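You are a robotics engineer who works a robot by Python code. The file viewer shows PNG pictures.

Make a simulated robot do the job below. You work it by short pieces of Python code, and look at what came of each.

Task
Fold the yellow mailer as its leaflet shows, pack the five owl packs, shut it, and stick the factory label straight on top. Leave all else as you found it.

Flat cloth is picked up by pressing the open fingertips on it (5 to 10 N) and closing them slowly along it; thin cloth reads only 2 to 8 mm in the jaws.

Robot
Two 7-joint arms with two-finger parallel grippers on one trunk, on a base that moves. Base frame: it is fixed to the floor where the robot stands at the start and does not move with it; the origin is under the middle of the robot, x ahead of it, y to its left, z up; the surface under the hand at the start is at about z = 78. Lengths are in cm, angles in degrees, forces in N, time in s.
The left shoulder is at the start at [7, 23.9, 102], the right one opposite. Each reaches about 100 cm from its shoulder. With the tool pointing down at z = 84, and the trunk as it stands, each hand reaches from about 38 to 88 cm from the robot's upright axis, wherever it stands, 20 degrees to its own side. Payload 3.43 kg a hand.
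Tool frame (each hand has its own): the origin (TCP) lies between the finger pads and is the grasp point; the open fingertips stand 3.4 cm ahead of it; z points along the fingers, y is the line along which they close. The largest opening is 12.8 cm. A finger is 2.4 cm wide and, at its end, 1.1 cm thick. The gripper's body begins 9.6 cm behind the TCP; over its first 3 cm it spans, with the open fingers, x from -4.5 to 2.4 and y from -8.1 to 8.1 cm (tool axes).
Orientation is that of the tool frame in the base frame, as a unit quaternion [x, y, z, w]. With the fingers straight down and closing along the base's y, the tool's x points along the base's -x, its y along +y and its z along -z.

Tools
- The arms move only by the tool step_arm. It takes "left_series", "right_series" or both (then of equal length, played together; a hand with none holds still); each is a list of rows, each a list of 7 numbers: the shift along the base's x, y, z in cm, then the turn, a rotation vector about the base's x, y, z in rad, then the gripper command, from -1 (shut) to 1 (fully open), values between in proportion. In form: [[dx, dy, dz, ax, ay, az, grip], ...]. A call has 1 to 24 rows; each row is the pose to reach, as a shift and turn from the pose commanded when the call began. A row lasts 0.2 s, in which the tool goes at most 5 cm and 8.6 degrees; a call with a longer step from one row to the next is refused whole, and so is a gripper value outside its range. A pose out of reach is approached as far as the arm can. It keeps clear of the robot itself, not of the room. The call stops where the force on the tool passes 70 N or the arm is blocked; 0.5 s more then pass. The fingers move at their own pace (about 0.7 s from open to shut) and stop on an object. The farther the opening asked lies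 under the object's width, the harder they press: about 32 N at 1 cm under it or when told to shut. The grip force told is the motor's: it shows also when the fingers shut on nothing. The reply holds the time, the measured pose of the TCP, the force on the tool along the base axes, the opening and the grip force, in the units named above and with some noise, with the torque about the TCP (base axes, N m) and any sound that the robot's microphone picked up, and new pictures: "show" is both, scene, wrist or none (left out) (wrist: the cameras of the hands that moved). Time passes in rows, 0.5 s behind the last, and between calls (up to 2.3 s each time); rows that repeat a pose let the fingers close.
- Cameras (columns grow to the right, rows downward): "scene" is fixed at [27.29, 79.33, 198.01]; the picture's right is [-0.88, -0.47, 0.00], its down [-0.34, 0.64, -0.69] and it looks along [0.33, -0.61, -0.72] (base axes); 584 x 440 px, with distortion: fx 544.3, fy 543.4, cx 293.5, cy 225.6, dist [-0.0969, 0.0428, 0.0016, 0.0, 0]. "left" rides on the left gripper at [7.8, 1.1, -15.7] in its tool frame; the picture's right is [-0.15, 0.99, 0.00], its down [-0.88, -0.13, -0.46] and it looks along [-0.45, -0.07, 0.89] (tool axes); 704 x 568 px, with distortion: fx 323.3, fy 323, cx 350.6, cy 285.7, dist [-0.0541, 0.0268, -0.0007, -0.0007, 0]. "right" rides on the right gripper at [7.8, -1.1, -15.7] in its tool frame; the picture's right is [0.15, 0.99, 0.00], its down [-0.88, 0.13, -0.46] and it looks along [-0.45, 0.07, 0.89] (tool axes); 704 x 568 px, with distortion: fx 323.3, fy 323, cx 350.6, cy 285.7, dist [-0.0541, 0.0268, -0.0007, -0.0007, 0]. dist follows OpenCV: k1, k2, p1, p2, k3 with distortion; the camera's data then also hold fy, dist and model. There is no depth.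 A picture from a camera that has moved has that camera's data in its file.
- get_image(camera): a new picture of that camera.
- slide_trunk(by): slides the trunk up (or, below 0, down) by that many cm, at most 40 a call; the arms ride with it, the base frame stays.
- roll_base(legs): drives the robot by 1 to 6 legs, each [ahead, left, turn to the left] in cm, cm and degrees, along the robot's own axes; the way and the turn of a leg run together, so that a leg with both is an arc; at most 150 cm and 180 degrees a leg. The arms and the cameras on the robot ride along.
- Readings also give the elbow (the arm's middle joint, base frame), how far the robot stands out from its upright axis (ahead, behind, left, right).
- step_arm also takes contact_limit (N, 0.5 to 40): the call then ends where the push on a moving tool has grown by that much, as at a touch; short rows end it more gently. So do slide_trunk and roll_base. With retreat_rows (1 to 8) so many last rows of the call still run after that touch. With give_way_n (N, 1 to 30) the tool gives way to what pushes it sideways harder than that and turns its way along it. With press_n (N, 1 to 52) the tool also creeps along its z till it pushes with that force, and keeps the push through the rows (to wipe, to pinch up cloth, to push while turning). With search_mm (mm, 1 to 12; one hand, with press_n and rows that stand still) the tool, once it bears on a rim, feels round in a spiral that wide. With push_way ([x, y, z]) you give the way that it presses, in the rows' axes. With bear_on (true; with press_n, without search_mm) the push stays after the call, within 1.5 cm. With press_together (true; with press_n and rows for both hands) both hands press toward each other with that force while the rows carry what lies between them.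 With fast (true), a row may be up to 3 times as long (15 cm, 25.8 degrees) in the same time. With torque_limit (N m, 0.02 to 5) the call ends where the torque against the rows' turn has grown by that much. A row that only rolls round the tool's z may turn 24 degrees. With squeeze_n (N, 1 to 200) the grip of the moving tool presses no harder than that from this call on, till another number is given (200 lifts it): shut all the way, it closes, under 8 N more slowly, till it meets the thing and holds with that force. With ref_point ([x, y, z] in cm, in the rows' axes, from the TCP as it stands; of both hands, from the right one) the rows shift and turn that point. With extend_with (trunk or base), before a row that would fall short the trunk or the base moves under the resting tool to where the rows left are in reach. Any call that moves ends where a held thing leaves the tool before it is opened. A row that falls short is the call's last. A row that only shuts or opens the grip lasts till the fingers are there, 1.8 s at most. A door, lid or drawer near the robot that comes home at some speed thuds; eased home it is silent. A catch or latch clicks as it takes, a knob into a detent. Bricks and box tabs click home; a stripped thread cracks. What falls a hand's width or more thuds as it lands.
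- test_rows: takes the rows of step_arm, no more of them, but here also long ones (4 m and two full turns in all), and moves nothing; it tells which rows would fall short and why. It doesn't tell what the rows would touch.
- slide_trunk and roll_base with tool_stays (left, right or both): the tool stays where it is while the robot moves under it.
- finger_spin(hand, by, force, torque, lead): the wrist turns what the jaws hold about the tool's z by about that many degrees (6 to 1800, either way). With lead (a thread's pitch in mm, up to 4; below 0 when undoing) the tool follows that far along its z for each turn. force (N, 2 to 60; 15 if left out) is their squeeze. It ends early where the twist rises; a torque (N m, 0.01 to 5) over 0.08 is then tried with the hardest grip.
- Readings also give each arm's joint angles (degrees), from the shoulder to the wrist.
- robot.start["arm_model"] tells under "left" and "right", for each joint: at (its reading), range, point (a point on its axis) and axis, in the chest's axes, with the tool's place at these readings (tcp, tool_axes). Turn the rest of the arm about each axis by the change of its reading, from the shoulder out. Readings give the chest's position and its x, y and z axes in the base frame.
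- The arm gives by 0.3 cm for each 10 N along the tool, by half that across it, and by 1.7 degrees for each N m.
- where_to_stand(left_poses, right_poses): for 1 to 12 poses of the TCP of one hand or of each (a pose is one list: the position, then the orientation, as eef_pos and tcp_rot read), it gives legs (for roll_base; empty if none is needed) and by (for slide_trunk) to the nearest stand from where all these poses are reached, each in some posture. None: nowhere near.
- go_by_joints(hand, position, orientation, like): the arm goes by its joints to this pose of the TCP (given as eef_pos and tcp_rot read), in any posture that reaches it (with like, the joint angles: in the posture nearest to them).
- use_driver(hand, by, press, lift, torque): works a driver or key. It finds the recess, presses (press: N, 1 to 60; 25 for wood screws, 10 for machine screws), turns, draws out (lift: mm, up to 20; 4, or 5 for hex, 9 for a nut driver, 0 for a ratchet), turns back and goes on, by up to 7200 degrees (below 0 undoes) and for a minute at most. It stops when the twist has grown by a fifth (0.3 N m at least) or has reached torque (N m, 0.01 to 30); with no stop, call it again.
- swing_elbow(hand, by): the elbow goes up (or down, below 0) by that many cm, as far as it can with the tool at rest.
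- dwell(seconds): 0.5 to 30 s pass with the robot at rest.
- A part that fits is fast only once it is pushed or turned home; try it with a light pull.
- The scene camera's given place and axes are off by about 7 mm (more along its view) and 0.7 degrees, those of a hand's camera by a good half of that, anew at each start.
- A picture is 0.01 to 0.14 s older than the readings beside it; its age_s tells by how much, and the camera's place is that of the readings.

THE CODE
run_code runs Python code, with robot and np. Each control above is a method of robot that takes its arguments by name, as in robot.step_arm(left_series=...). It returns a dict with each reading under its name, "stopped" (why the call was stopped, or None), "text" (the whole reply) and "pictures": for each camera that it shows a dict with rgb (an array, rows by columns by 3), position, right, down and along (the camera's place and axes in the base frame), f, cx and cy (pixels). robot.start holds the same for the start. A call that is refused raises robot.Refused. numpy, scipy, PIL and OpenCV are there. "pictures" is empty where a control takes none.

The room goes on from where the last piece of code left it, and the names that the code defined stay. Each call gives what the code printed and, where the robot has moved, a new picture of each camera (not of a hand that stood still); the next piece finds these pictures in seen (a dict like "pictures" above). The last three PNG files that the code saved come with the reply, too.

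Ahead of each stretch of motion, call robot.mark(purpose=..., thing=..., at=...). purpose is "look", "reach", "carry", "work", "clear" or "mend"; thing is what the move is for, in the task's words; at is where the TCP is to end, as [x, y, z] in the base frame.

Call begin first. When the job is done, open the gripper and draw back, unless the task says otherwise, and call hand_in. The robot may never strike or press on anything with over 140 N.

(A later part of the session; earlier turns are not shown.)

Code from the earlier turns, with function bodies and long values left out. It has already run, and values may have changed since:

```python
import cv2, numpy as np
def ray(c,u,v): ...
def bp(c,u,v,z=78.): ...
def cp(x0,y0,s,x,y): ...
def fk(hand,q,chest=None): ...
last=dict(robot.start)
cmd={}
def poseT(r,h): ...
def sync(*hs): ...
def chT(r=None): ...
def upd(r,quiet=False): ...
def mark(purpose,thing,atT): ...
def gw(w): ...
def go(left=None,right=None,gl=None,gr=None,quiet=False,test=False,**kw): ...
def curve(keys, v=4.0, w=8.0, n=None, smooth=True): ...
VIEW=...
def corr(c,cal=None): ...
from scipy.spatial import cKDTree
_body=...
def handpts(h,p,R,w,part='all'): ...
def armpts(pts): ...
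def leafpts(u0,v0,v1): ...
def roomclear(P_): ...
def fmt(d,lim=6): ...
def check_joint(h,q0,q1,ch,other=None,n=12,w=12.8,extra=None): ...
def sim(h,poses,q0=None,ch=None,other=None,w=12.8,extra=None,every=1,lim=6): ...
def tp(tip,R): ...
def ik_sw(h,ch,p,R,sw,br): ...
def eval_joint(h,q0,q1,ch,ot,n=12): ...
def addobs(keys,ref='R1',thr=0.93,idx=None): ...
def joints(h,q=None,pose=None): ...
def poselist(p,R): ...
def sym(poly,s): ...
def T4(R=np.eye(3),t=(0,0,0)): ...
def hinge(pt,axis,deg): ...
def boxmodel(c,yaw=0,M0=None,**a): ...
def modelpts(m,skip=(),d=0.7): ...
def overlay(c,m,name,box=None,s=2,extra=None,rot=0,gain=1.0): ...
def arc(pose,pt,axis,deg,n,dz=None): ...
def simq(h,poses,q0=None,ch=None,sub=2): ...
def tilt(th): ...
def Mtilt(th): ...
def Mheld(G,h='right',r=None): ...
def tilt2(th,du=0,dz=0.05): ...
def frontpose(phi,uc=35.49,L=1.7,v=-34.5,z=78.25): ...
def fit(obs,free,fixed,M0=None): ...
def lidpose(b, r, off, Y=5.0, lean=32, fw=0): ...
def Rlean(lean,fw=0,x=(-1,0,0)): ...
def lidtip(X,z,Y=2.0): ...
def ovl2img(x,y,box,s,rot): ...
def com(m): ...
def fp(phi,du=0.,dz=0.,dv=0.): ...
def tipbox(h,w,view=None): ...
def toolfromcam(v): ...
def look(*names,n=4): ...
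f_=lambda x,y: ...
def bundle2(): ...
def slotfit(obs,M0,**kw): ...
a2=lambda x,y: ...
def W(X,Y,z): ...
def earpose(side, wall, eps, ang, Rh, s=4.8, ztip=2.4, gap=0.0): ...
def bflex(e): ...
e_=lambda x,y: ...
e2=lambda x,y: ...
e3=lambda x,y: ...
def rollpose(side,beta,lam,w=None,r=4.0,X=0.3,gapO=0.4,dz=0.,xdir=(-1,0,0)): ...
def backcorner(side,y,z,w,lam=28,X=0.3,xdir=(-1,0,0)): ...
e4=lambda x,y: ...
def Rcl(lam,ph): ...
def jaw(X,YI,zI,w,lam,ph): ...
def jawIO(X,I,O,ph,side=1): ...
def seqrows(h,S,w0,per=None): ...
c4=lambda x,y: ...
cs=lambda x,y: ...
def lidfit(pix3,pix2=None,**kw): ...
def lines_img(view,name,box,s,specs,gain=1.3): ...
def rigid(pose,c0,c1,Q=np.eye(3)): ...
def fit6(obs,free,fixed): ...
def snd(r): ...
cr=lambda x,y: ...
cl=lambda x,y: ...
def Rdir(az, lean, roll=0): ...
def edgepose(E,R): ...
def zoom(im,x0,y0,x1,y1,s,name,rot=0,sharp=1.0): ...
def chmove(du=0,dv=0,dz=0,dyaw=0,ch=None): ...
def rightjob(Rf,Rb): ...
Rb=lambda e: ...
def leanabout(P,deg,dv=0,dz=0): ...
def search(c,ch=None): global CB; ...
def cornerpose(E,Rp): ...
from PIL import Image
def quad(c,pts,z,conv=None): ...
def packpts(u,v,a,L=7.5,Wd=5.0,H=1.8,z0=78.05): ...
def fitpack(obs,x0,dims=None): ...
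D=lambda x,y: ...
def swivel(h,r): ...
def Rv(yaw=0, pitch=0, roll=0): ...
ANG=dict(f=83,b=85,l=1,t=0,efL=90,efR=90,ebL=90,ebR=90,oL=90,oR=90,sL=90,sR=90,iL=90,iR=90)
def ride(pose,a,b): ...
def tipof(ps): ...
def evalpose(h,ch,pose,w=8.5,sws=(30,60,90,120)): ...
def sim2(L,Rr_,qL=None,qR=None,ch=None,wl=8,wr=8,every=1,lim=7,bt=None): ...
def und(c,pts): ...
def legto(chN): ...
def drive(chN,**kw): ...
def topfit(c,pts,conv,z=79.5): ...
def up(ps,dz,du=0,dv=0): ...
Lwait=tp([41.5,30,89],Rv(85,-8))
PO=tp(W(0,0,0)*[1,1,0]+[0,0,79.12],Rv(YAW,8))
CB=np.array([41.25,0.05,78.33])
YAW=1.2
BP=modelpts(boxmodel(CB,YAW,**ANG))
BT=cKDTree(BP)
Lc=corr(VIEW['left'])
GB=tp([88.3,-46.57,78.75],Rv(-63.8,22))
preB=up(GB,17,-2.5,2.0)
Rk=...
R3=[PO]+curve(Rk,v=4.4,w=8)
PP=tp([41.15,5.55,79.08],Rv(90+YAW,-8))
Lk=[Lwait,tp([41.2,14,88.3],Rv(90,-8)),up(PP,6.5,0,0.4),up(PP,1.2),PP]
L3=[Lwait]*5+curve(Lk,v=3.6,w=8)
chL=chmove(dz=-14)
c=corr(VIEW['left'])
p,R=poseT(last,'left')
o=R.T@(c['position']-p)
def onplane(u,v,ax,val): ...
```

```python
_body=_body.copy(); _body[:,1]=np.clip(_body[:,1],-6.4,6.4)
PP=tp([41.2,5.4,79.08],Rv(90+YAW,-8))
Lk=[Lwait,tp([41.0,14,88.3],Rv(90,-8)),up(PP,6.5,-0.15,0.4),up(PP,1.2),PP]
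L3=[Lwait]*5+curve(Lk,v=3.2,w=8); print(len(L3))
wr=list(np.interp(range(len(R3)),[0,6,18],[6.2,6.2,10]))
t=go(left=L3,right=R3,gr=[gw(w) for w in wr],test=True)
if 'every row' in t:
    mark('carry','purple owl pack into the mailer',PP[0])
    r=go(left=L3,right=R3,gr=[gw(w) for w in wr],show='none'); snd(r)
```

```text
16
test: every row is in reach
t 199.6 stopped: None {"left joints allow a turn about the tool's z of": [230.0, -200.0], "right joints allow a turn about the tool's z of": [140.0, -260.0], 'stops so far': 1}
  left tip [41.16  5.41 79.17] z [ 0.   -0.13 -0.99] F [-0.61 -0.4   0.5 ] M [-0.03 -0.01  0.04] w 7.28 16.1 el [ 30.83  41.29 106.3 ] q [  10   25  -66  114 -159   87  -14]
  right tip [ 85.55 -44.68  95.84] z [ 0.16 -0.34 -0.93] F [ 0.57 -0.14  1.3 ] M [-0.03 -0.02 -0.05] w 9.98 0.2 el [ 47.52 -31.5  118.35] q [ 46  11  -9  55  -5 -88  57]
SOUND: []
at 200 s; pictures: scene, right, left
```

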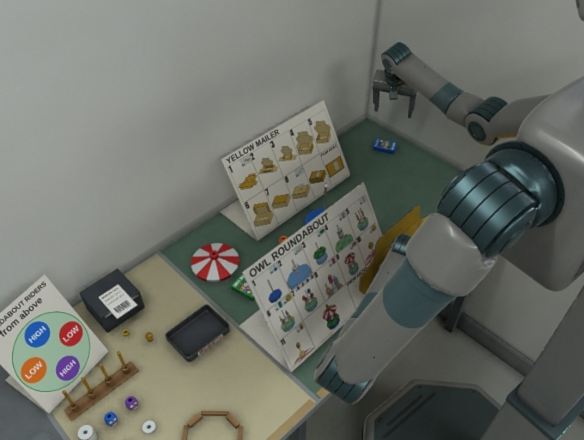

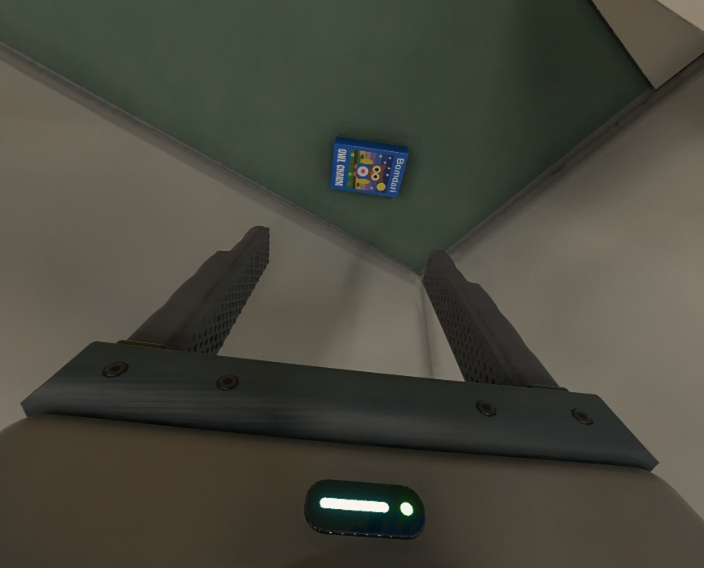

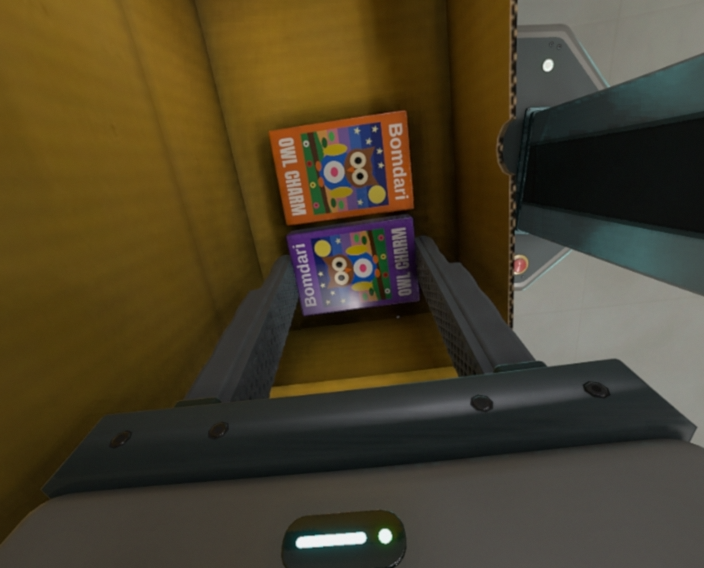

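```python
look('right','left',n=6); V4={k:dict(v) for k,v in VIEW.items()}
zoom(VIEW['right']['rgb'],320,120,420,210,8,'a.png',sharp=0.5)
GG=tp([75.8,29.3,78.55],Rv(102.1,0)); preG=tp([74.5,26,97],Rv(100,-9))
Lk=[PP,up(PP,5.5,-0.1,0.3),tp([42.5,11,92],Rv(92,-9)),tp([51,20,103],Rv(94,-10)),tp([61,24,107.5],Rv(96,-10)),tp([70,25.5,106.5],Rv(98,-10)),preG]
L4=[PP]+curve(Lk,v=4.3,w=8); print(len(L4))
qL,qR=sim2(L4,None,wl=list(np.interp(range(24),[0,6,18],[8.5,8.5,9.5])),every=1)
ch2=chmove(dz=-14)
q=sim('left',curve([ride(preG,chT(),ch2),GG],n=3),q0=qL,ch=ch2,w=9)
```

```text
17
0  L tip [41.2  5.4 79.1] el [ 31.  41. 106.] q [  10   25  -66  114 -159   87  -14]  {'table': 0.9, 'owlleaf': 3.0, 'box': 0.6}
   pair 26.1
1  L tip [41.1  5.5 81.4] el [ 31.  42. 106.] q [  11   25  -65  118 -158   90  -13]  {'table': 3.2, 'owlleaf': 4.2, 'box': 1.4}
   pair 25.1
2  L tip [41.1  5.9 85.6] el [ 32.  42. 107.] q [  12   26  -64  124 -156   97  -11]  {'owlleaf': 6.3, 'box': 1.7}
   pair 24.1
3  L tip [41.7  8.3 89. ] el [ 33.  44. 108.] q [  12   29  -61  130 -152  100  -11]  {'box': 1.4}
   pair 25.8
4  L tip [42.5 11.  92. ] el [ 34.  47. 109.] q [  13   33  -58  135 -148  102  -10]  {'box': 0.7}
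   pair 27.5
5  L tip [43.9 13.5 95.2] el [ 35.  49. 111.] q [  15   36  -54  139 -142  104   -9]  {'box': 0.3}
   pair 29.2
6  L tip [45.9 15.8 98. ] el [ 36.  51. 113.] q [  18   39  -49  141 -135  105   -9]  {'box': 3.3}
   pair 31.2
7  L tip [ 48.3  18.  100.7] el [ 38.  52. 115.] q [  20   42  -45  141 -128  105  -10]  {}
   pair 33.5
8  L tip [ 51.1  20.1 103.1] el [ 39.  54. 117.] q [  23   45  -41  140 -122  105  -12]  {'owlleaf': 6.4}
   pair 36.0
9  L tip [ 54.3  21.7 105.2] el [ 41.  55. 119.] q [  27   47  -38  136 -117  105  -14]  {'owlleaf': 4.7}
   pair 37.4
10  L tip [ 57.9  23.1 106.9] el [ 42.  55. 121.] q [  31   47  -36  132 -113  106  -18]  {'owlleaf': 3.1}
   pair 37.4
11  L tip [ 61.9  24.2 107.5] el [ 44.  55. 121.] q [  34   47  -35  125 -112  105  -22]  {'owlleaf': 3.9}
   pair 37.4
12  L tip [ 66.1  25.  107.2] el [ 45.  54. 122.] q [  37   45  -35  118 -113  105  -27]  {'owlleaf': 4.4}
   pair 37.3
13  L tip [ 70.2  25.5 106.4] el [ 47.  52. 122.] q [  39   43  -36  109 -115  103  -31]  {'owlleaf': 2.4}
   pair 37.1
14  L tip [ 72.8  25.8 103.3] el [ 47.  51. 121.] q [  39   41  -38  103 -118  100  -35]  {'owlleaf': 2.5}
   pair 37.0
15  L tip [74.1 26.  99.3] el [ 47.  50. 120.] q [  38   40  -39   97 -121   96  -38]  {'owlleaf': 3.2}
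   pair 36.9
16  L tip [74.5 26.  97. ] el [ 47.  50. 119.] q [  37   39  -40   95 -122   94  -39]  {'owlleaf': 3.3}
   pair 36.9
0 tip [74.84 26.86 81.83] el [ 47.  49. 105.] q [  37   39  -41   93 -124   94  -39]  {'table': 3.6, 'owlleaf': 0.6}
1 tip [75.46 28.44 79.71] el [ 47.  49. 105.] q [  38   37  -44   89 -127   94  -40]  {'table': 1.6, 'owlleaf': 0.5}
2 tip [75.8  29.3  78.55] el [ 48.  48. 105.] q [  39   37  -45   86 -129   94  -40]  {'table': 0.5, 'owlleaf': 0.4}
at 200 s; pictures: a.png
```

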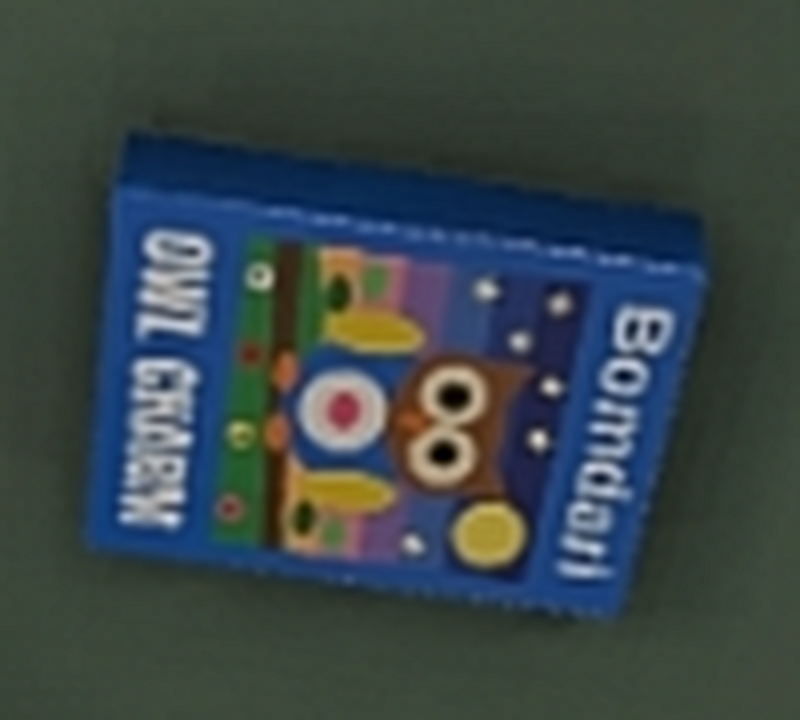

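```python
b_=topfit(corr(VIEW['right']),[(113,183),(710,270),(622,617),(85,545)],lambda x,y:cp(320,120,8,x,y))
Lk=[PP,up(PP,5.5,-0.15,0.3),tp([40.8,12,90],Rv(92,-9)),tp([43.5,22,99],Rv(93,-10)),tp([50,26,106],Rv(95,-10))]
L4=[PP]+curve(Lk,v=4.3,w=8); print(len(L4))
qL,qR=sim2(L4,None,wl=8.5,every=2)
topG=tp([74,25,106],Rv(100,-9))
for sw in (110,125):
    q1=ik_sw('left',chT(),*topG,sw,1); print(sw,np.round(q1))
    check_joint('left',qL,q1,chT(),w=9,n=8,extra=BP)
    qq=sim('left',curve([topG,up(GG,14,-0.5,-0.5)],n=3),q0=q1,w=9,every=3)
    sim('left',curve([ride(up(GG,14,-0.5,-0.5),chT(),ch2),GG],n=1),q0=qq,ch=ch2,w=9)
    sim('left',curve([topG,up(GG,10),GG],n=6),q0=q1,w=9,every=6)
```

```text
[[83.71, -46.43], [90.37, -43.03], [92.74, -47.55], [86.08, -50.99]] c [ 88.22 -47.    79.5 ] L [7.48 5.1  7.5  5.14] ang [  27.1  -62.4 -152.7  117.4]
  centre [ 88.22 -47.    79.5 ] yaw 27.3
11
0  L tip [41.2  5.4 79.1] el [ 31.  41. 106.] q [  10   25  -66  114 -159   87  -14]  {'table': 0.9, 'owlleaf': 3.0, 'box': 0.6}
   pair 26.1
2  L tip [41.   6.  85.5] el [ 32.  42. 107.] q [  12   26  -64  124 -156   96  -11]  {'owlleaf': 6.4, 'box': 1.8}
   pair 24.2
4  L tip [40.8 12.7 90.6] el [ 32.  49. 110.] q [  11   36  -59  136 -150   98  -10]  {'box': 2.2}
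   pair 29.5
6  L tip [42.1 19.1 95.9] el [ 32.  55. 115.] q [  11   46  -51  144 -140   98  -10]  {'box': 3.3}
   pair 34.3
8  L tip [ 45.5  23.9 101.8] el [ 33.  59. 119.] q [  13   52  -36  144 -122   99  -15] ERR1.2 {}
   pair 38.0
10  L tip [ 50.  26. 106.] el [ 36.  60. 122.] q [  19   55  -31  143 -114  102  -15]  {}
   pair 38.2
110 [  95.   49. -117.  102.  -88.   58.  -23.]
0.0 tip [ 50.  26. 106.] z [ 0.02 -0.17 -0.98] el [ 35.78  59.5  121.6 ] {'owlleaf': 8.7}
0.12 tip [ 51.71  22.66 105.42] z [-0.04 -0.22 -0.97] el [ 39.55  58.47 122.84] {'owlleaf': 6.7}
0.25 tip [ 53.44  20.07 104.92] z [-0.08 -0.25 -0.97] el [ 43.1   57.48 124.74] {'owlleaf': 4.9}
0.38 tip [ 55.39  18.32 104.45] z [-0.12 -0.25 -0.96] el [ 46.33  56.57 127.24] {'owlleaf': 2.8, 'box': 8.9}
0.5 tip [ 57.78  17.5  104.03] z [-0.13 -0.25 -0.96] el [ 49.14  55.76 130.3 ] {'owlleaf': 0.6, 'box': 8.5}
0.62 tip [ 60.76  17.69 103.75] z [-0.13 -0.24 -0.96] el [ 51.45  55.07 133.83] {'owlleaf': 0.9, 'box': 9.8}
0.75 tip [ 64.46  18.95 103.8 ] z [-0.1  -0.21 -0.97] el [ 53.18  54.5  137.77] {'owlleaf': 4.0}
0.88 tip [ 68.9   21.36 104.44] z [-0.05 -0.19 -0.98] el [ 54.27  54.07 142.02] {'owlleaf': 0.7}
1.0 tip [ 74.  25. 106.] z [ 0.03 -0.15 -0.99] el [ 54.66  53.79 146.47] {'owlleaf': 4.4}
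0 tip [ 74.34  25.99 102.47] el [ 55.  53. 145.] q [  92   47 -119   99  -90   56  -22]  {'owlleaf': 4.0}
2 tip [75.3  28.8  92.55] el [ 57.  49. 140.] q [  83   41 -122   88  -94   53  -22]  {'owlleaf': 4.1}
0 tip [75.8  29.3  78.55] el [ 57.  49. 126.] q [  83   41 -122   86  -94   53  -24]  {'table': 0.5, 'owlleaf': 1.7}
0 tip [ 74.48  26.07 103.17] el [ 55.  53. 145.] q [  92   48 -118   99  -89   56  -24]  {'owlleaf': 4.2}
5 tip [75.8  29.3  78.55] el [ 57.  44. 130.] q [  68   32 -121   67  -92   44  -31]  {'table': 0.5, 'owlleaf': 1.7}
125 [ 106.   42. -137.  102.  -79.   45.  -25.]
0.0 tip [ 50.  26. 106.] z [ 0.02 -0.17 -0.98] el [ 35.78  59.5  121.6 ] {'owlleaf': 8.7}
0.12 tip [ 50.94  21.01 105.38] z [-0.06 -0.25 -0.97] el [ 40.25  57.96 122.73] {'owlleaf': 7.3}
0.25 tip [ 51.76  17.16 104.89] z [-0.13 -0.29 -0.95] el [ 44.52  56.46 124.81] {'owlleaf': 6.2, 'box': 8.4}
0.38 tip [ 52.86  14.64 104.33] z [-0.19 -0.3  -0.94] el [ 48.38  55.06 127.8 ] {'owlleaf': 4.8, 'box': 6.0}
0.5 tip [ 54.66  13.53 103.67] z [-0.22 -0.29 -0.93] el [ 51.68  53.79 131.62] {'owlleaf': 2.9, 'box': 4.7}
0.62 tip [ 57.54  13.91 103.06] z [-0.22 -0.27 -0.94] el [ 54.24  52.69 136.15] {'owlleaf': 0.3, 'box': 5.4}
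0.75 tip [ 61.74  15.87 102.86] z [-0.18 -0.24 -0.96] el [ 55.94  51.78 141.27] {'owlleaf': 2.0, 'box': 9.1}
0.88 tip [ 67.32  19.53 103.61] z [-0.1  -0.2  -0.97] el [ 56.65  51.08 146.8 ] {'owlleaf': 1.5}
1.0 tip [ 74.  25. 106.] z [ 0.03 -0.15 -0.99] el [ 56.3   50.6  152.55] {'owlleaf': 4.4}
0 tip [ 74.34  25.99 102.47] el [ 57.  49. 151.] q [ 103   40 -138   99  -81   44  -24]  {'owlleaf': 4.0}
2 tip [75.3  28.8  92.55] el [ 60.  45. 145.] q [  93   34 -141   88  -84   41  -22]  {'owlleaf': 4.1}
0 tip [75.8  29.3  78.55] el [ 60.  46. 131.] q [  92   35 -140   86  -83   41  -24]  {'table': 0.5, 'owlleaf': 1.7}
0 tip [ 74.48  26.07 103.17] el [ 57.  50. 151.] q [ 104   41 -138   99  -80   44  -25]  {'owlleaf': 4.2}
5 tip [75.8  29.3  78.55] el [ 60.  41. 133.] q [  75   28 -137   67  -80   35  -32]  {'table': 0.5, 'owlleaf': 1.7}
at 200 s; pictures: none, as the robot has not moved
```

```python
Lk=[PP,up(PP,5.5,-0.15,0.3),tp([40.9,12,90],Rv(92,-6)),tp([45,21.5,98.5],Rv(93,-4)),tp([56,26,110],Rv(95,-6))]
L4=[PP]+curve(Lk,v=4.3,w=8); print(len(L4))
qL,qR=sim2(L4,None,wl=8.5,every=2)
topG=tp([74,25,109.5],Rv(100,-9)); q1=ik_sw('left',chT(),*topG,115,1)
t=go(left=L4,gl=gw(8.5),test=True)
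if 'every row' in t:
    mark('reach','green owl pack',topG[0])
    r=go(left=L4,gl=[gw(w) for w in np.interp(range(len(L4)),[0,5,11],[8.5,8.5,9.3])],show='none'); snd(r)
    check_joint('left',last['left_joint angles'],q1,chT(),w=9.3,n=8,extra=BP)
```

```text
13
0  L tip [41.2  5.4 79.1] el [ 31.  41. 106.] q [  10   25  -66  114 -159   87  -14]  {'table': 0.9, 'owlleaf': 3.0, 'box': 0.6}
   pair 26.1
2  L tip [41.   5.9 85.2] el [ 32.  42. 107.] q [  12   26  -64  124 -156   96  -12]  {'table': 7.0, 'owlleaf': 6.2, 'box': 1.8}
   pair 24.0
4  L tip [40.9 12.1 90.1] el [ 33.  47. 109.] q [  12   33  -60  134 -151  102  -10]  {'box': 2.1}
   pair 28.1
6  L tip [42.7 18.2 95. ] el [ 34.  52. 113.] q [  14   41  -54  142 -142  105   -9]  {'box': 2.1}
   pair 32.0
8  L tip [ 46.3  22.6 100.4] el [ 36.  55. 117.] q [  18   47  -44  143 -128  108  -11] ERR0.4 {}
   pair 35.6
10  L tip [ 51.4  25.2 105.9] el [ 39.  57. 120.] q [  25   50  -37  141 -116  109  -12]  {}
   pair 37.7
12  L tip [ 56.  26. 110.] el [ 42.  56. 122.] q [  33   50  -34  136 -109  111  -14]  {'owlleaf': 6.9}
   pair 37.6
test: every row is in reach
t 203.5 stopped: None {"left joints allow a turn about the tool's z of": [160.0, -180.0], 'stops so far': 1}
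  left tip [ 55.95  25.81 109.96] z [ 0.01 -0.1  -0.99] F [ 0.16 -0.16 -0.1 ] M [-0.02  0.03 -0.03] w 9.3 0.0 el [ 43.44  59.   127.95] q [  42   56  -48  137 -106  102  -10]
  right tip [ 85.68 -44.44  95.99] z [ 0.16 -0.34 -0.93] F [0.45 0.25 0.5 ] M [-0.03 -0.01  0.03] w 9.98 0.0 el [ 47.24 -31.66 118.33] q [ 46  11  -9  56  -5 -89  57]
SOUND: []
0.0 tip [ 55.53  25.98 110.16] z [ 0.01 -0.1  -0.99] el [ 43.68  59.13 127.81] {'owlleaf': 7.0}
0.12 tip [ 56.51  23.23 109.57] z [-0.04 -0.14 -0.99] el [ 46.2   58.15 129.56] {'owlleaf': 5.8}
0.25 tip [ 57.62  21.11 109.04] z [-0.08 -0.17 -0.98] el [ 48.5   57.22 131.71] {'owlleaf': 4.7}
0.38 tip [ 59.    19.69 108.54] z [-0.11 -0.18 -0.98] el [ 50.52  56.35 134.23] {'owlleaf': 3.9}
0.5 tip [ 60.81  19.02 108.1 ] z [-0.12 -0.19 -0.97] el [ 52.2   55.56 137.09] {'owlleaf': 3.6}
0.62 tip [ 63.17  19.16 107.8 ] z [-0.12 -0.19 -0.98] el [ 53.5   54.85 140.24] {'owlleaf': 4.7}
0.75 tip [ 66.15  20.17 107.78] z [-0.09 -0.18 -0.98] el [ 54.37  54.24 143.63] {'owlleaf': 5.2}
0.88 tip [ 69.77  22.13 108.23] z [-0.05 -0.17 -0.98] el [ 54.78  53.73 147.2 ] {'owlleaf': 4.6}
1.0 tip [ 73.97  25.1  109.37] z [ 0.03 -0.15 -0.99] el [ 54.7   53.32 150.9 ] {'owlleaf': 6.5}
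at 204 s; pictures: scene, left
```

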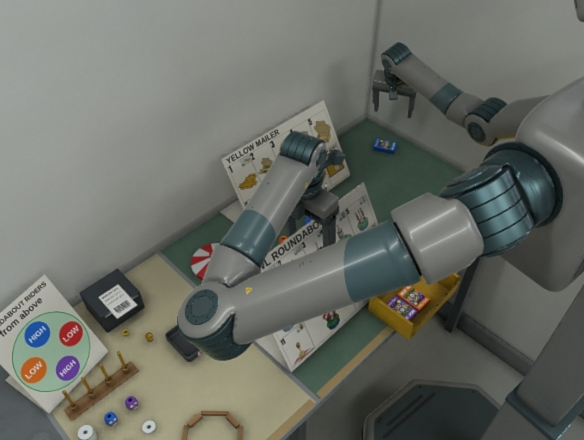

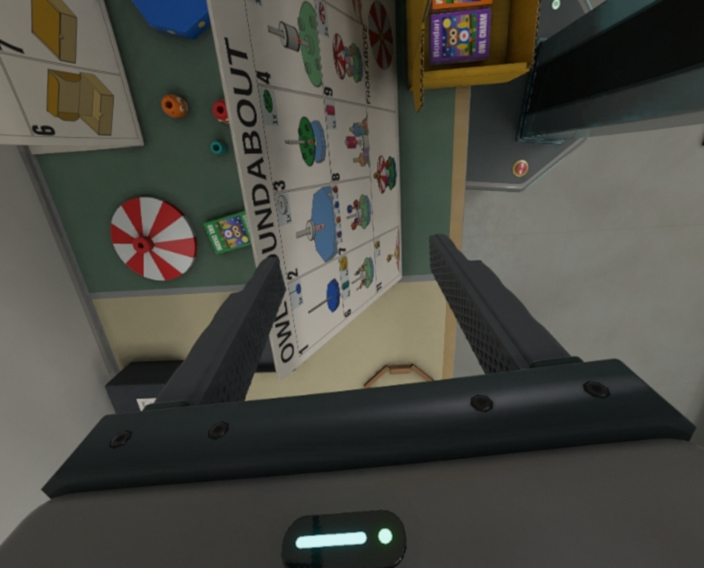

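```python
r=joints('left',q1,topG); snd(r); print(swivel('left',last))
look('left',n=6); V5=dict(VIEW['left'])
```

```text
t 207.0 stopped: None {'stops so far': 1}
  left tip [ 74.    24.94 109.46] z [ 0.03 -0.16 -0.99] F [-0.64 -0.31  0.  ] M [ 0.02 -0.    0.  ] w 9.3 0.0 el [ 54.35  53.75 150.14] q [ 102   49 -122  104  -84   57  -23]
  right tip [ 85.67 -44.44  96.  ] z [ 0.16 -0.34 -0.93] F [-0.39 -0.44 -0.5 ] M [ 0.01 -0.02  0.03] w 9.98 0.0 el [ 47.19 -31.33 118.74] q [ 45  11  -9  56  -5 -89  57]
SOUND: []
(np.float64(112.58710966265325), np.float64(52.865455272922866))
at 207 s; pictures: scene, left
```

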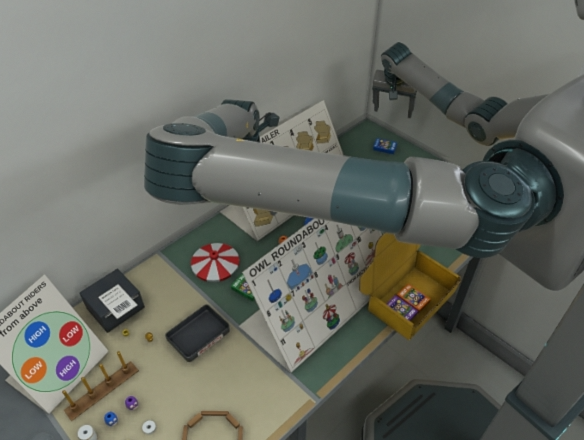

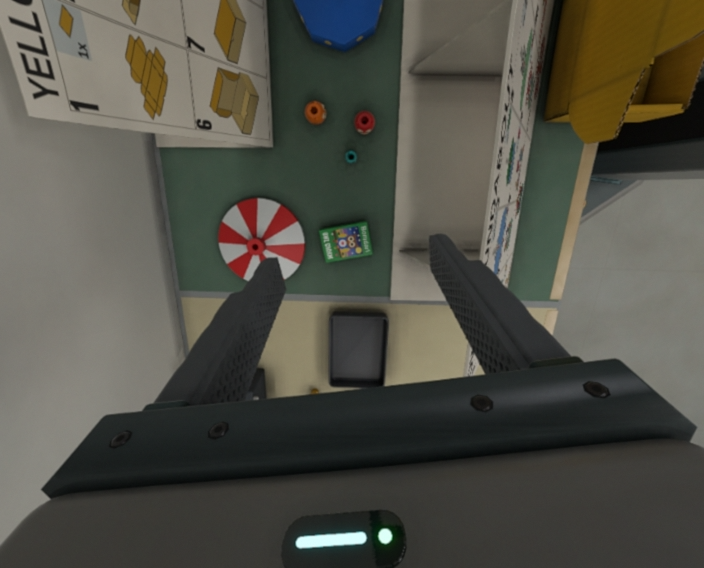

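```python
Lc=corr(VIEW['left'])
topfit(Lc,[(319,229),(365,222),(372,254),(326,263)],None)
print('foot edge',bp(Lc,393,240,78.3),'roof edge',bp(Lc,305,243,79))
ch2=chmove(dz=-14)
for h in ('left','right'):
    p,R,pts,_=fk(h,last[h+'_joint angles'],ch2); A=np.concatenate([handpts(h,p,R,10),armpts(pts)]); d=roomclear(A); d['box']=BT.query(A)[0].min(); print(h,fmt(d,10))
mark('reach','green and blue owl packs',cmd['right'][0]-[0,0,14])
r=upd(robot.slide_trunk(by=-14)); sync(); snd(r)
look('left','right',n=6)
a=cv2.resize(VIEW['left']['rgb'][190:310,290:410],None,fx=6,fy=6,interpolation=cv2.INTER_LANCZOS4)
b=cv2.resize(VIEW['right']['rgb'][180:360,270:450],None,fx=4,fy=4,interpolation=cv2.INTER_LANCZOS4)
Image.fromarray(np.hstack([a,b])).save('a.png')
```

```text
[[79.72, 27.38], [72.71, 26.13], [71.43, 31.06], [78.63, 32.73]] c [75.62 29.32 79.5 ] L [7.12 5.09 7.4  5.45] ang [-169.8  104.6   13.1  -78.5]
  centre [75.62 29.32 79.5 ] yaw 12.2
foot edge [68.15 28.96 78.3 ] roof edge [82.   29.71 79.  ]
left {'owlleaf': 2.1}
right {'table': 3.8, 'wall': 8.8}
t 209.0 stopped: None {'stops so far': 1}
  left tip [73.89 24.99 95.56] z [ 0.03 -0.15 -0.99] F [0.79 0.15 0.5 ] M [0.03 0.05 0.03] w 9.3 0.1 el [ 54.32  54.1  136.26] q [ 102   49 -123  105  -84   57  -22]
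  right tip [ 85.65 -44.49  82.02] z [ 0.16 -0.34 -0.93] F [0.13 0.25 0.1 ] M [0.   0.03 0.  ] w 9.98 0.0 el [ 47.27 -31.78 104.17] q [ 46  11  -9  56  -5 -89  57]
SOUND: []
at 209 s; pictures: scene, right, left, a.png
```

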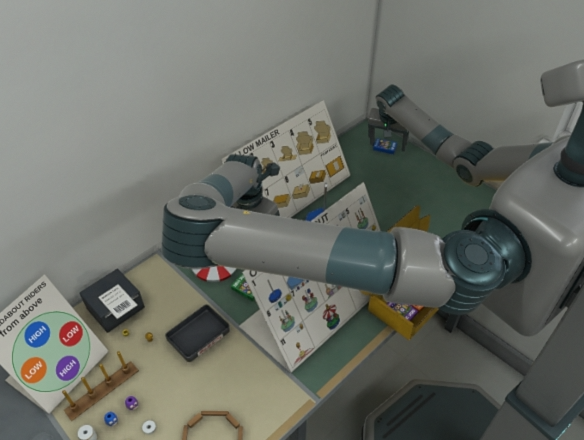

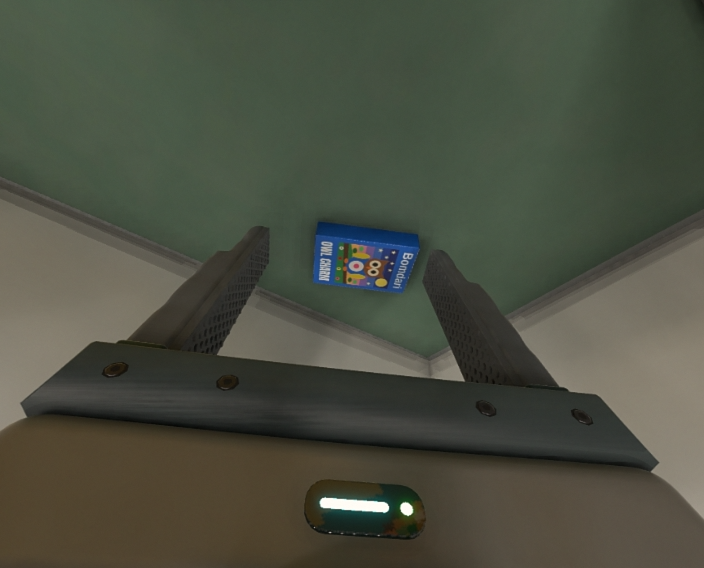

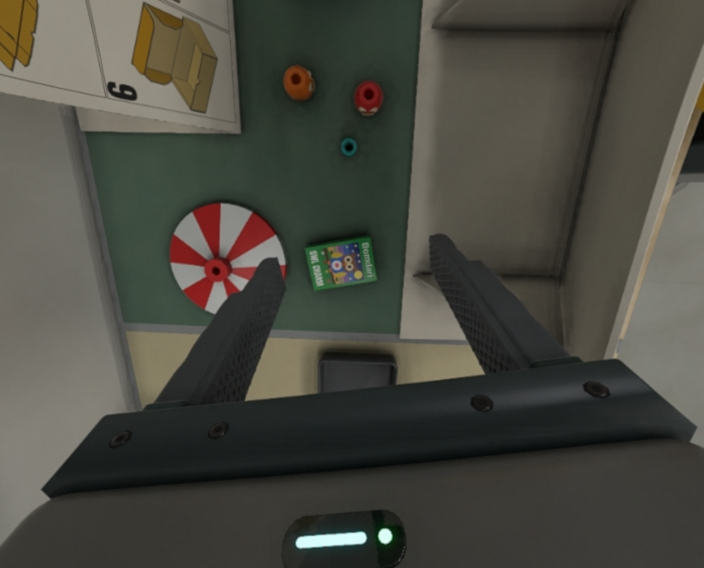

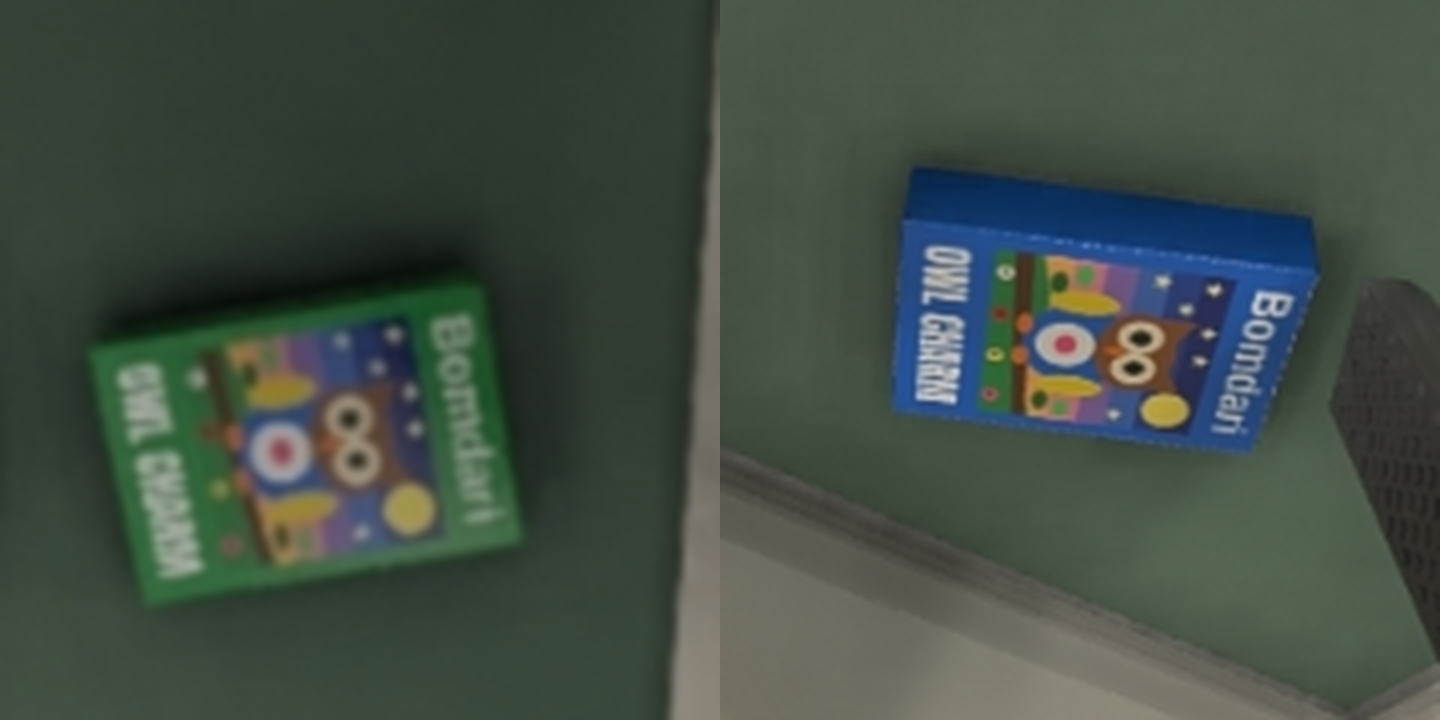

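```python
Lc=corr(VIEW['left']); Rc=corr(VIEW['right'])
g_=topfit(Lc,[(90,348),(483,286),(524,541),(146,606)],lambda x,y:cp(290,190,6,x,y))
b_=topfit(Rc,[(903,218),(1318,272),(1252,452),(893,410)],lambda x,y:cp(270,180,4,x-720,y))
print('roof',[bp(Lc,x,y,78.6).round(1) for x,y in [(286,255),(286,270),(283,285)]])
GG=tp([g_[0][0]-0.1,g_[0][1],78.55],Rv(90+g_[1],0)); GB=tp([b_[0][0],b_[0][1],78.85]+0.25*np.array([np.cos(np.radians(b_[1]-90)),np.sin(np.radians(b_[1]-90)),0]),Rv(b_[1]-90,22))
Lrows=curve([cmd['left'],up(GG,6,0,-0.5),GG],v=3.2); n=len(Lrows)
Rrows=[cmd['right']]*(n-4)+curve([cmd['right'],up(GB,1.6,-0.3,0.4),GB],n=4)
qL,qR=sim2(Lrows,Rrows,wl=8.6,wr=9.5,every=2)
print(go(left=Lrows,right=Rrows,test=True))
```

```text
[[79.79, 27.62], [72.48, 26.17], [71.43, 31.08], [78.74, 32.71]] c [75.61 29.39 79.5 ] L [7.45 5.01 7.49 5.2 ] ang [-168.8  102.    12.6  -78.4]
  centre [75.61 29.39 79.5 ] yaw 11.9
[[83.9, -46.49], [90.51, -43.1], [92.88, -47.62], [86.24, -51.1]] c [ 88.38 -47.08  79.5 ] L [7.43 5.11 7.49 5.16] ang [  27.2  -62.4 -152.4  116.9]
  centre [ 88.38 -47.08  79.5 ] yaw 27.4
roof [array([82.1, 28.8, 78.6]), array([82.2, 30.6, 78.6]), array([82.6, 32.5, 78.6])]
0  L tip [74.2 25.7 94.1] el [ 55.  53. 135.] q [ 101   48 -123  103  -84   57  -23]  {'owlleaf': 3.2}
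   R tip [ 85.7 -44.5  82. ] el [ 48. -32. 104.] q [ 46  11  -9  55  -5 -88  57]  {'table': 3.5}
   pair 37.4
2  L tip [75.3 27.9 88.7] el [ 57.  52. 133.] q [  97   45 -126   97  -87   56  -23]  {'owlleaf': 3.6}
   R tip [ 85.7 -44.5  82. ] el [ 48. -32. 104.] q [ 46  11  -9  55  -5 -88  57]  {'table': 3.5}
   pair 37.2
4  L tip [75.5 29.1 83. ] el [ 58.  50. 130.] q [  91   41 -128   92  -90   53  -22]  {'table': 5.0, 'owlleaf': 3.9}
   R tip [ 87.6 -46.3  81.2] el [ 50. -32. 107.] q [ 50  11  -9  45  -4 -82  56]  {'table': 2.7}
   pair 37.0
6  L tip [75.5 29.4 78.6] el [ 58.  49. 127.] q [  87   40 -128   88  -91   50  -23]  {'table': 0.5, 'owlleaf': 1.6}
   R tip [ 88.5 -47.3  78.8] el [ 51. -32. 109.] q [ 53  11  -9  34  -4 -74  56]  {'table': 0.4, 'wall': 6.0}
   pair 36.8
test: every row is in reach
every row is in reach
at 209 s; pictures: scene
```

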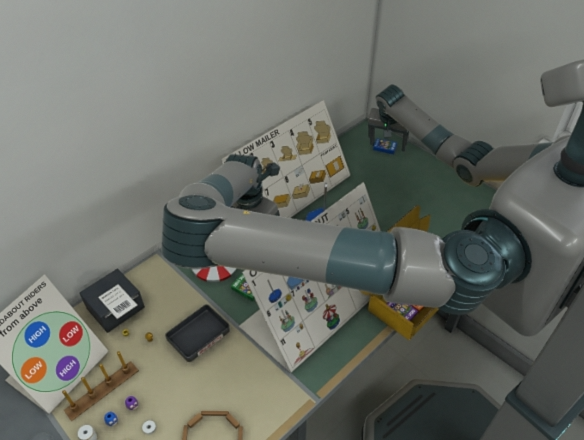

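```python
mark('reach','green and blue owl packs',GG[0])
r=go(left=Lrows+[GG],right=Rrows+[GB],gl=[gw(8.6)]*n+[-1],gr=[gw(9.6)]*n+[-1],squeeze_n=18,show='none'); snd(r)
```

```text
t 212.6 stopped: None {"left joints allow a turn about the tool's z of": [140.0, -190.0], "right joints allow a turn about the tool's z of": [130.0, -240.0], 'stops so far': 1}
  left tip [75.58 29.32 78.51] z [ 0.  0. -1.] F [-0.24  1.08  1.4 ] M [-0.06  0.03  0.  ] w 7.29 18.0 el [ 57.3   49.21 126.49] q [  84   41 -124   88  -94   52  -23]
  right tip [ 88.51 -47.27  78.59] z [ 0.17 -0.33 -0.93] F [0.19 0.06 0.9 ] M [ 0.01 -0.05 -0.02] w 7.3 18.1 el [ 50.55 -31.85 109.24] q [ 53  11  -9  35  -5 -74  56]
SOUND: []
at 213 s; pictures: scene, right, left
```

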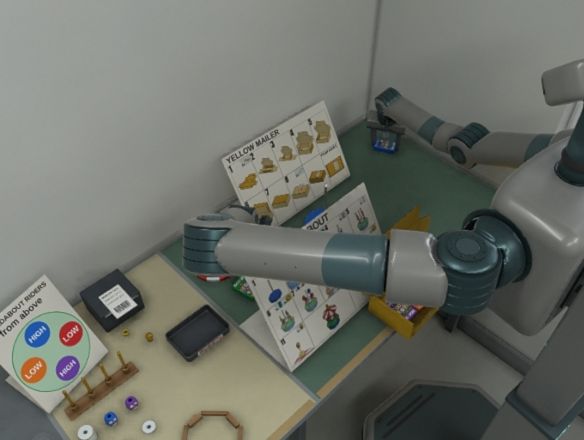

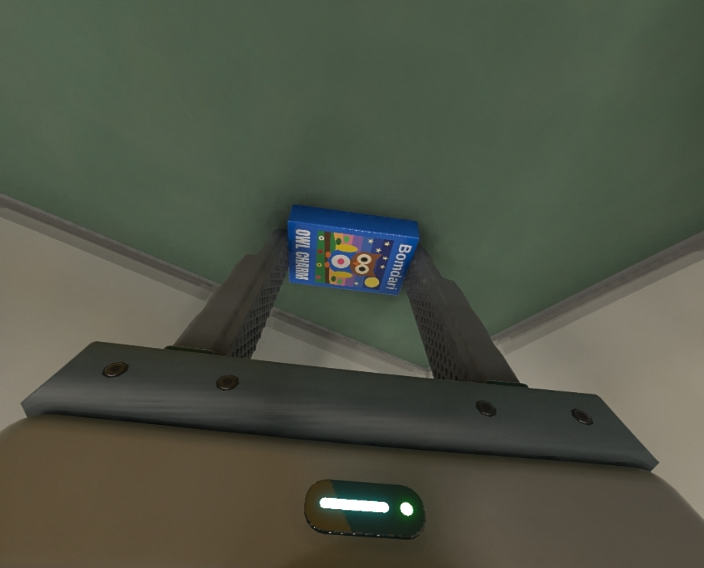

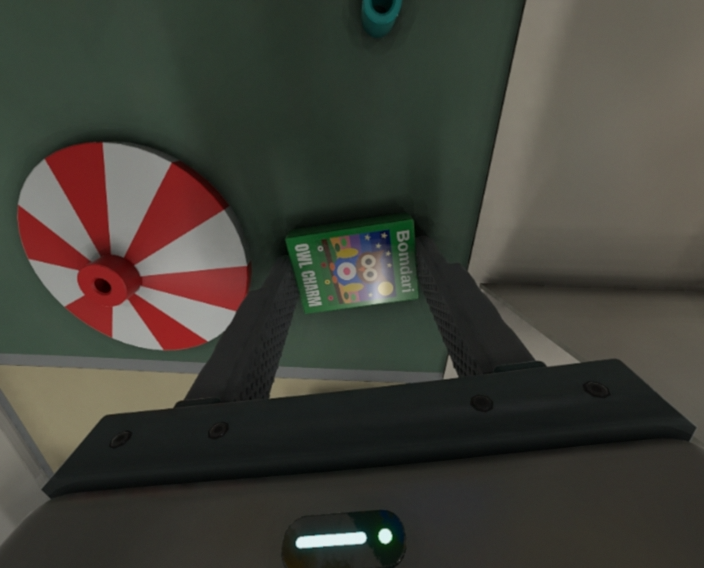

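```python
zB=tipof(poseT(last,'right'))[2]; zG=tipof(poseT(last,'left'))[2]
mark('carry','green and blue owl packs into the mailer',cmd['right'][0]+[0,0,14])
r=upd(robot.slide_trunk(by=14)); sync(); snd(r)
PB=tp([41.5,3.0,zB+0.45+1.45+0.05],Rv(YAW,22))
Rk=[cmd['right'],tp([70,-37,91],Rv(-42,21)),tp([51,-24.5,88.8],Rv(-14,18)),tp([43,-15,88.4],Rv(-2,18)),tp([41.3,-2,88.2],Rv(YAW,19)),up(PB,5,-0.3,-0.2),up(PB,1.2),PB]
R5=curve(Rk,v=4.4,w=8); print(len(R5))
Lsee=tp([66,52,100],Rv(97,27))
L5=curve([cmd['left'],tp([75,36,97],Rv(101,6)),tp([72,47,99.5],Rv(99,18)),Lsee],n=12)
qL,qR=sim2(L5,R5,wl=7.5,wr=7.5,every=2)
print(go(left=L5,right=R5,test=True))
```

```text
t 215.2 stopped: None {'stops so far': 1}
  left tip [75.6  29.34 92.37] z [ 0.  0. -1.] F [-0.26 -0.19 -0.6 ] M [ 0.02 -0.02  0.02] w 7.29 18.0 el [ 57.63  49.49 140.56] q [  85   41 -124   88  -94   52  -22]
  right tip [ 88.54 -47.23  92.45] z [ 0.17 -0.33 -0.93] F [-0.44  0.39 -0.5 ] M [ 0.01 -0.02 -0.02] w 7.3 17.9 el [ 50.29 -31.93 122.4 ] q [ 53  11  -9  36  -4 -75  56]
SOUND: []
20
0  L tip [75.6 30.3 93.3] el [ 58.  50. 141.] q [  85   42 -124   88  -94   54  -23]  {'owlleaf': 4.8}
   R tip [ 86.5 -46.2  92.3] el [ 48. -32. 119.] q [ 47  12  -9  46  -3 -80  54]  {}
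   pair 36.9
2  L tip [75.2 34.3 96.2] el [ 57.  52. 143.] q [  89   45 -126   91  -94   58  -25]  {'owlleaf': 5.2}
   R tip [ 79.2 -42.3  91.8] el [ 40. -33. 112.] q [ 32  14  -9  75   0 -91  49]  {}
   pair 37.2
4  L tip [74.5 39.  97.9] el [ 55.  53. 145.] q [  92   47 -128   92  -95   62  -27]  {'owlleaf': 4.7}
   R tip [ 71.9 -38.1  91.2] el [ 32. -33. 108.] q [ 20  15 -10  93   3 -96  46]  {}
   pair 37.7
6  L tip [73.3 43.8 99. ] el [ 54.  55. 146.] q [  94   50 -131   93  -97   65  -28]  {'owlleaf': 4.1}
   R tip [ 64.7 -33.9  90.4] el [ 25. -34. 106.] q [ 10  17 -12 108   6 -98  42]  {}
   pair 37.9
8  L tip [71.1 48.3 99.6] el [ 53.  57. 146.] q [  96   53 -134   96 -102   68  -27]  {'owlleaf': 5.5}
   R tip [ 57.5 -29.4  89.5] el [ 18. -34. 105.] q [  0  19 -15 119   8 -98  38]  {}
   pair 38.2
10  L tip [ 67.2  51.3 100. ] el [ 51.  58. 147.] q [  98   56 -138  103 -108   72  -23]  {}
   R tip [ 50.7 -24.3  88.8] el [ 13. -35. 105.] q [ -8  21 -20 127   7 -97  35]  {'box': 3.3}
   pair 38.6
12  R tip [ 44.7 -18.3  88.5] el [  8. -33. 105.] q [-14  20 -27 133   1 -96  34]  {'box': 2.7}
   pair 38.7
14  R tip [ 42.1 -10.3  88.3] el [  7. -29. 104.] q [-15  15 -38 133  -9 -97  33]  {'box': 4.6}
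   pair 38.4
16  R tip [41.3 -1.9 88.2] el [  7. -22. 104.] q [-15   7 -47 128 -18 -97  34]  {'box': 4.8}
   pair 32.9
18  R tip [41.4  3.  82.9] el [  7. -20. 104.] q [-16   4 -51 116 -24 -86  40]  {'table': 4.4, 'box': 2.3}
   pair 33.7
19  R tip [41.5  3.  80.5] el [  7. -20. 104.] q [-15   4 -51 112 -24 -82  41]  {'table': 2.0, 'box': 1.8}
   pair 35.5
test: every row is in reach
every row is in reach
at 215 s; pictures: scene, right, left
```

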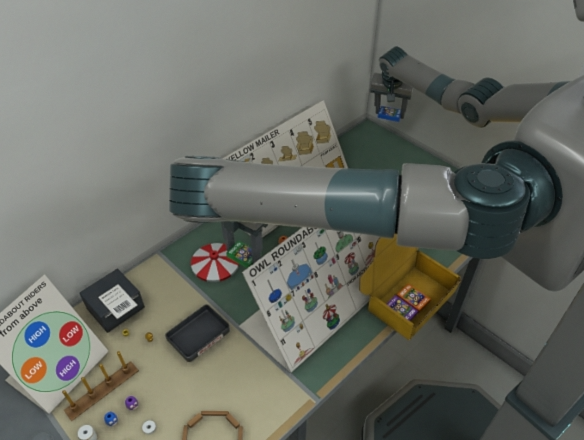

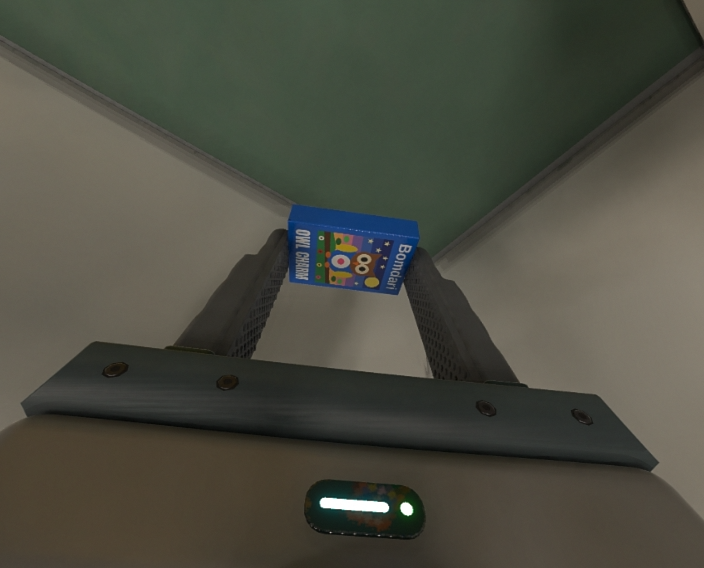

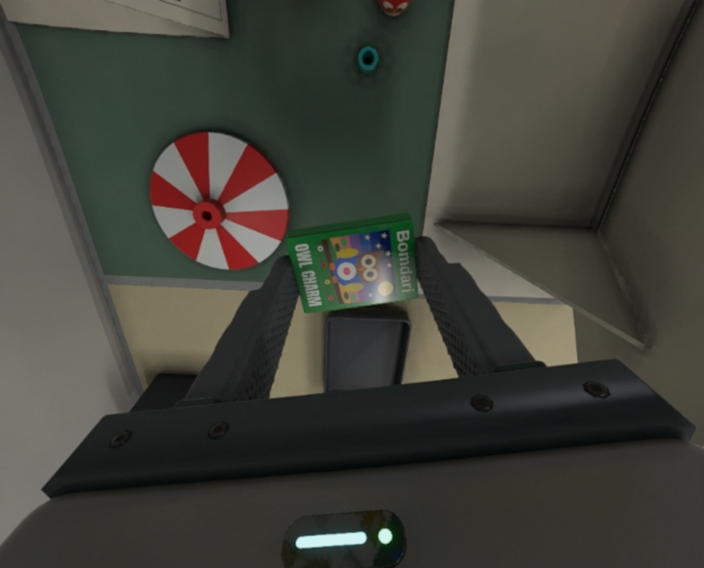

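```python
mark('carry','blue owl pack into the mailer',PB[0])
r=go(left=L5,right=R5,show='none'); snd(r)
look('left','right',n=8); V6={k:dict(v) for k,v in VIEW.items()}
Image.fromarray(np.rot90(cv2.resize(VIEW['left']['rgb'][:440],None,fx=2,fy=2,interpolation=cv2.INTER_LANCZOS4),2)).save('a.png')
```

```text
t 220.4 stopped: None {"left joints allow a turn about the tool's z of": [150.0, -200.0], "right joints allow a turn about the tool's z of": [40.0, -320.0], 'stops so far': 1}
  left tip [ 66.02  51.92 100.18] z [-0.06  0.45 -0.89] F [-0.82  0.27 -0.3 ] M [0.01 0.   0.  ] w 7.29 17.7 el [ 47.91  59.87 143.44] q [  90   60 -125  105 -113   80  -24]
  right tip [41.59  3.05 80.96] z [ 0.38  0.01 -0.93] F [-0.04 -0.22 -0.6 ] M [ 0.01 -0.02 -0.01] w 7.3 18.0 el [  6.67 -20.91 103.56] q [-15   5 -51 113 -23 -82  41]
SOUND: []
at 220 s; pictures: scene, right, left, a.png
```

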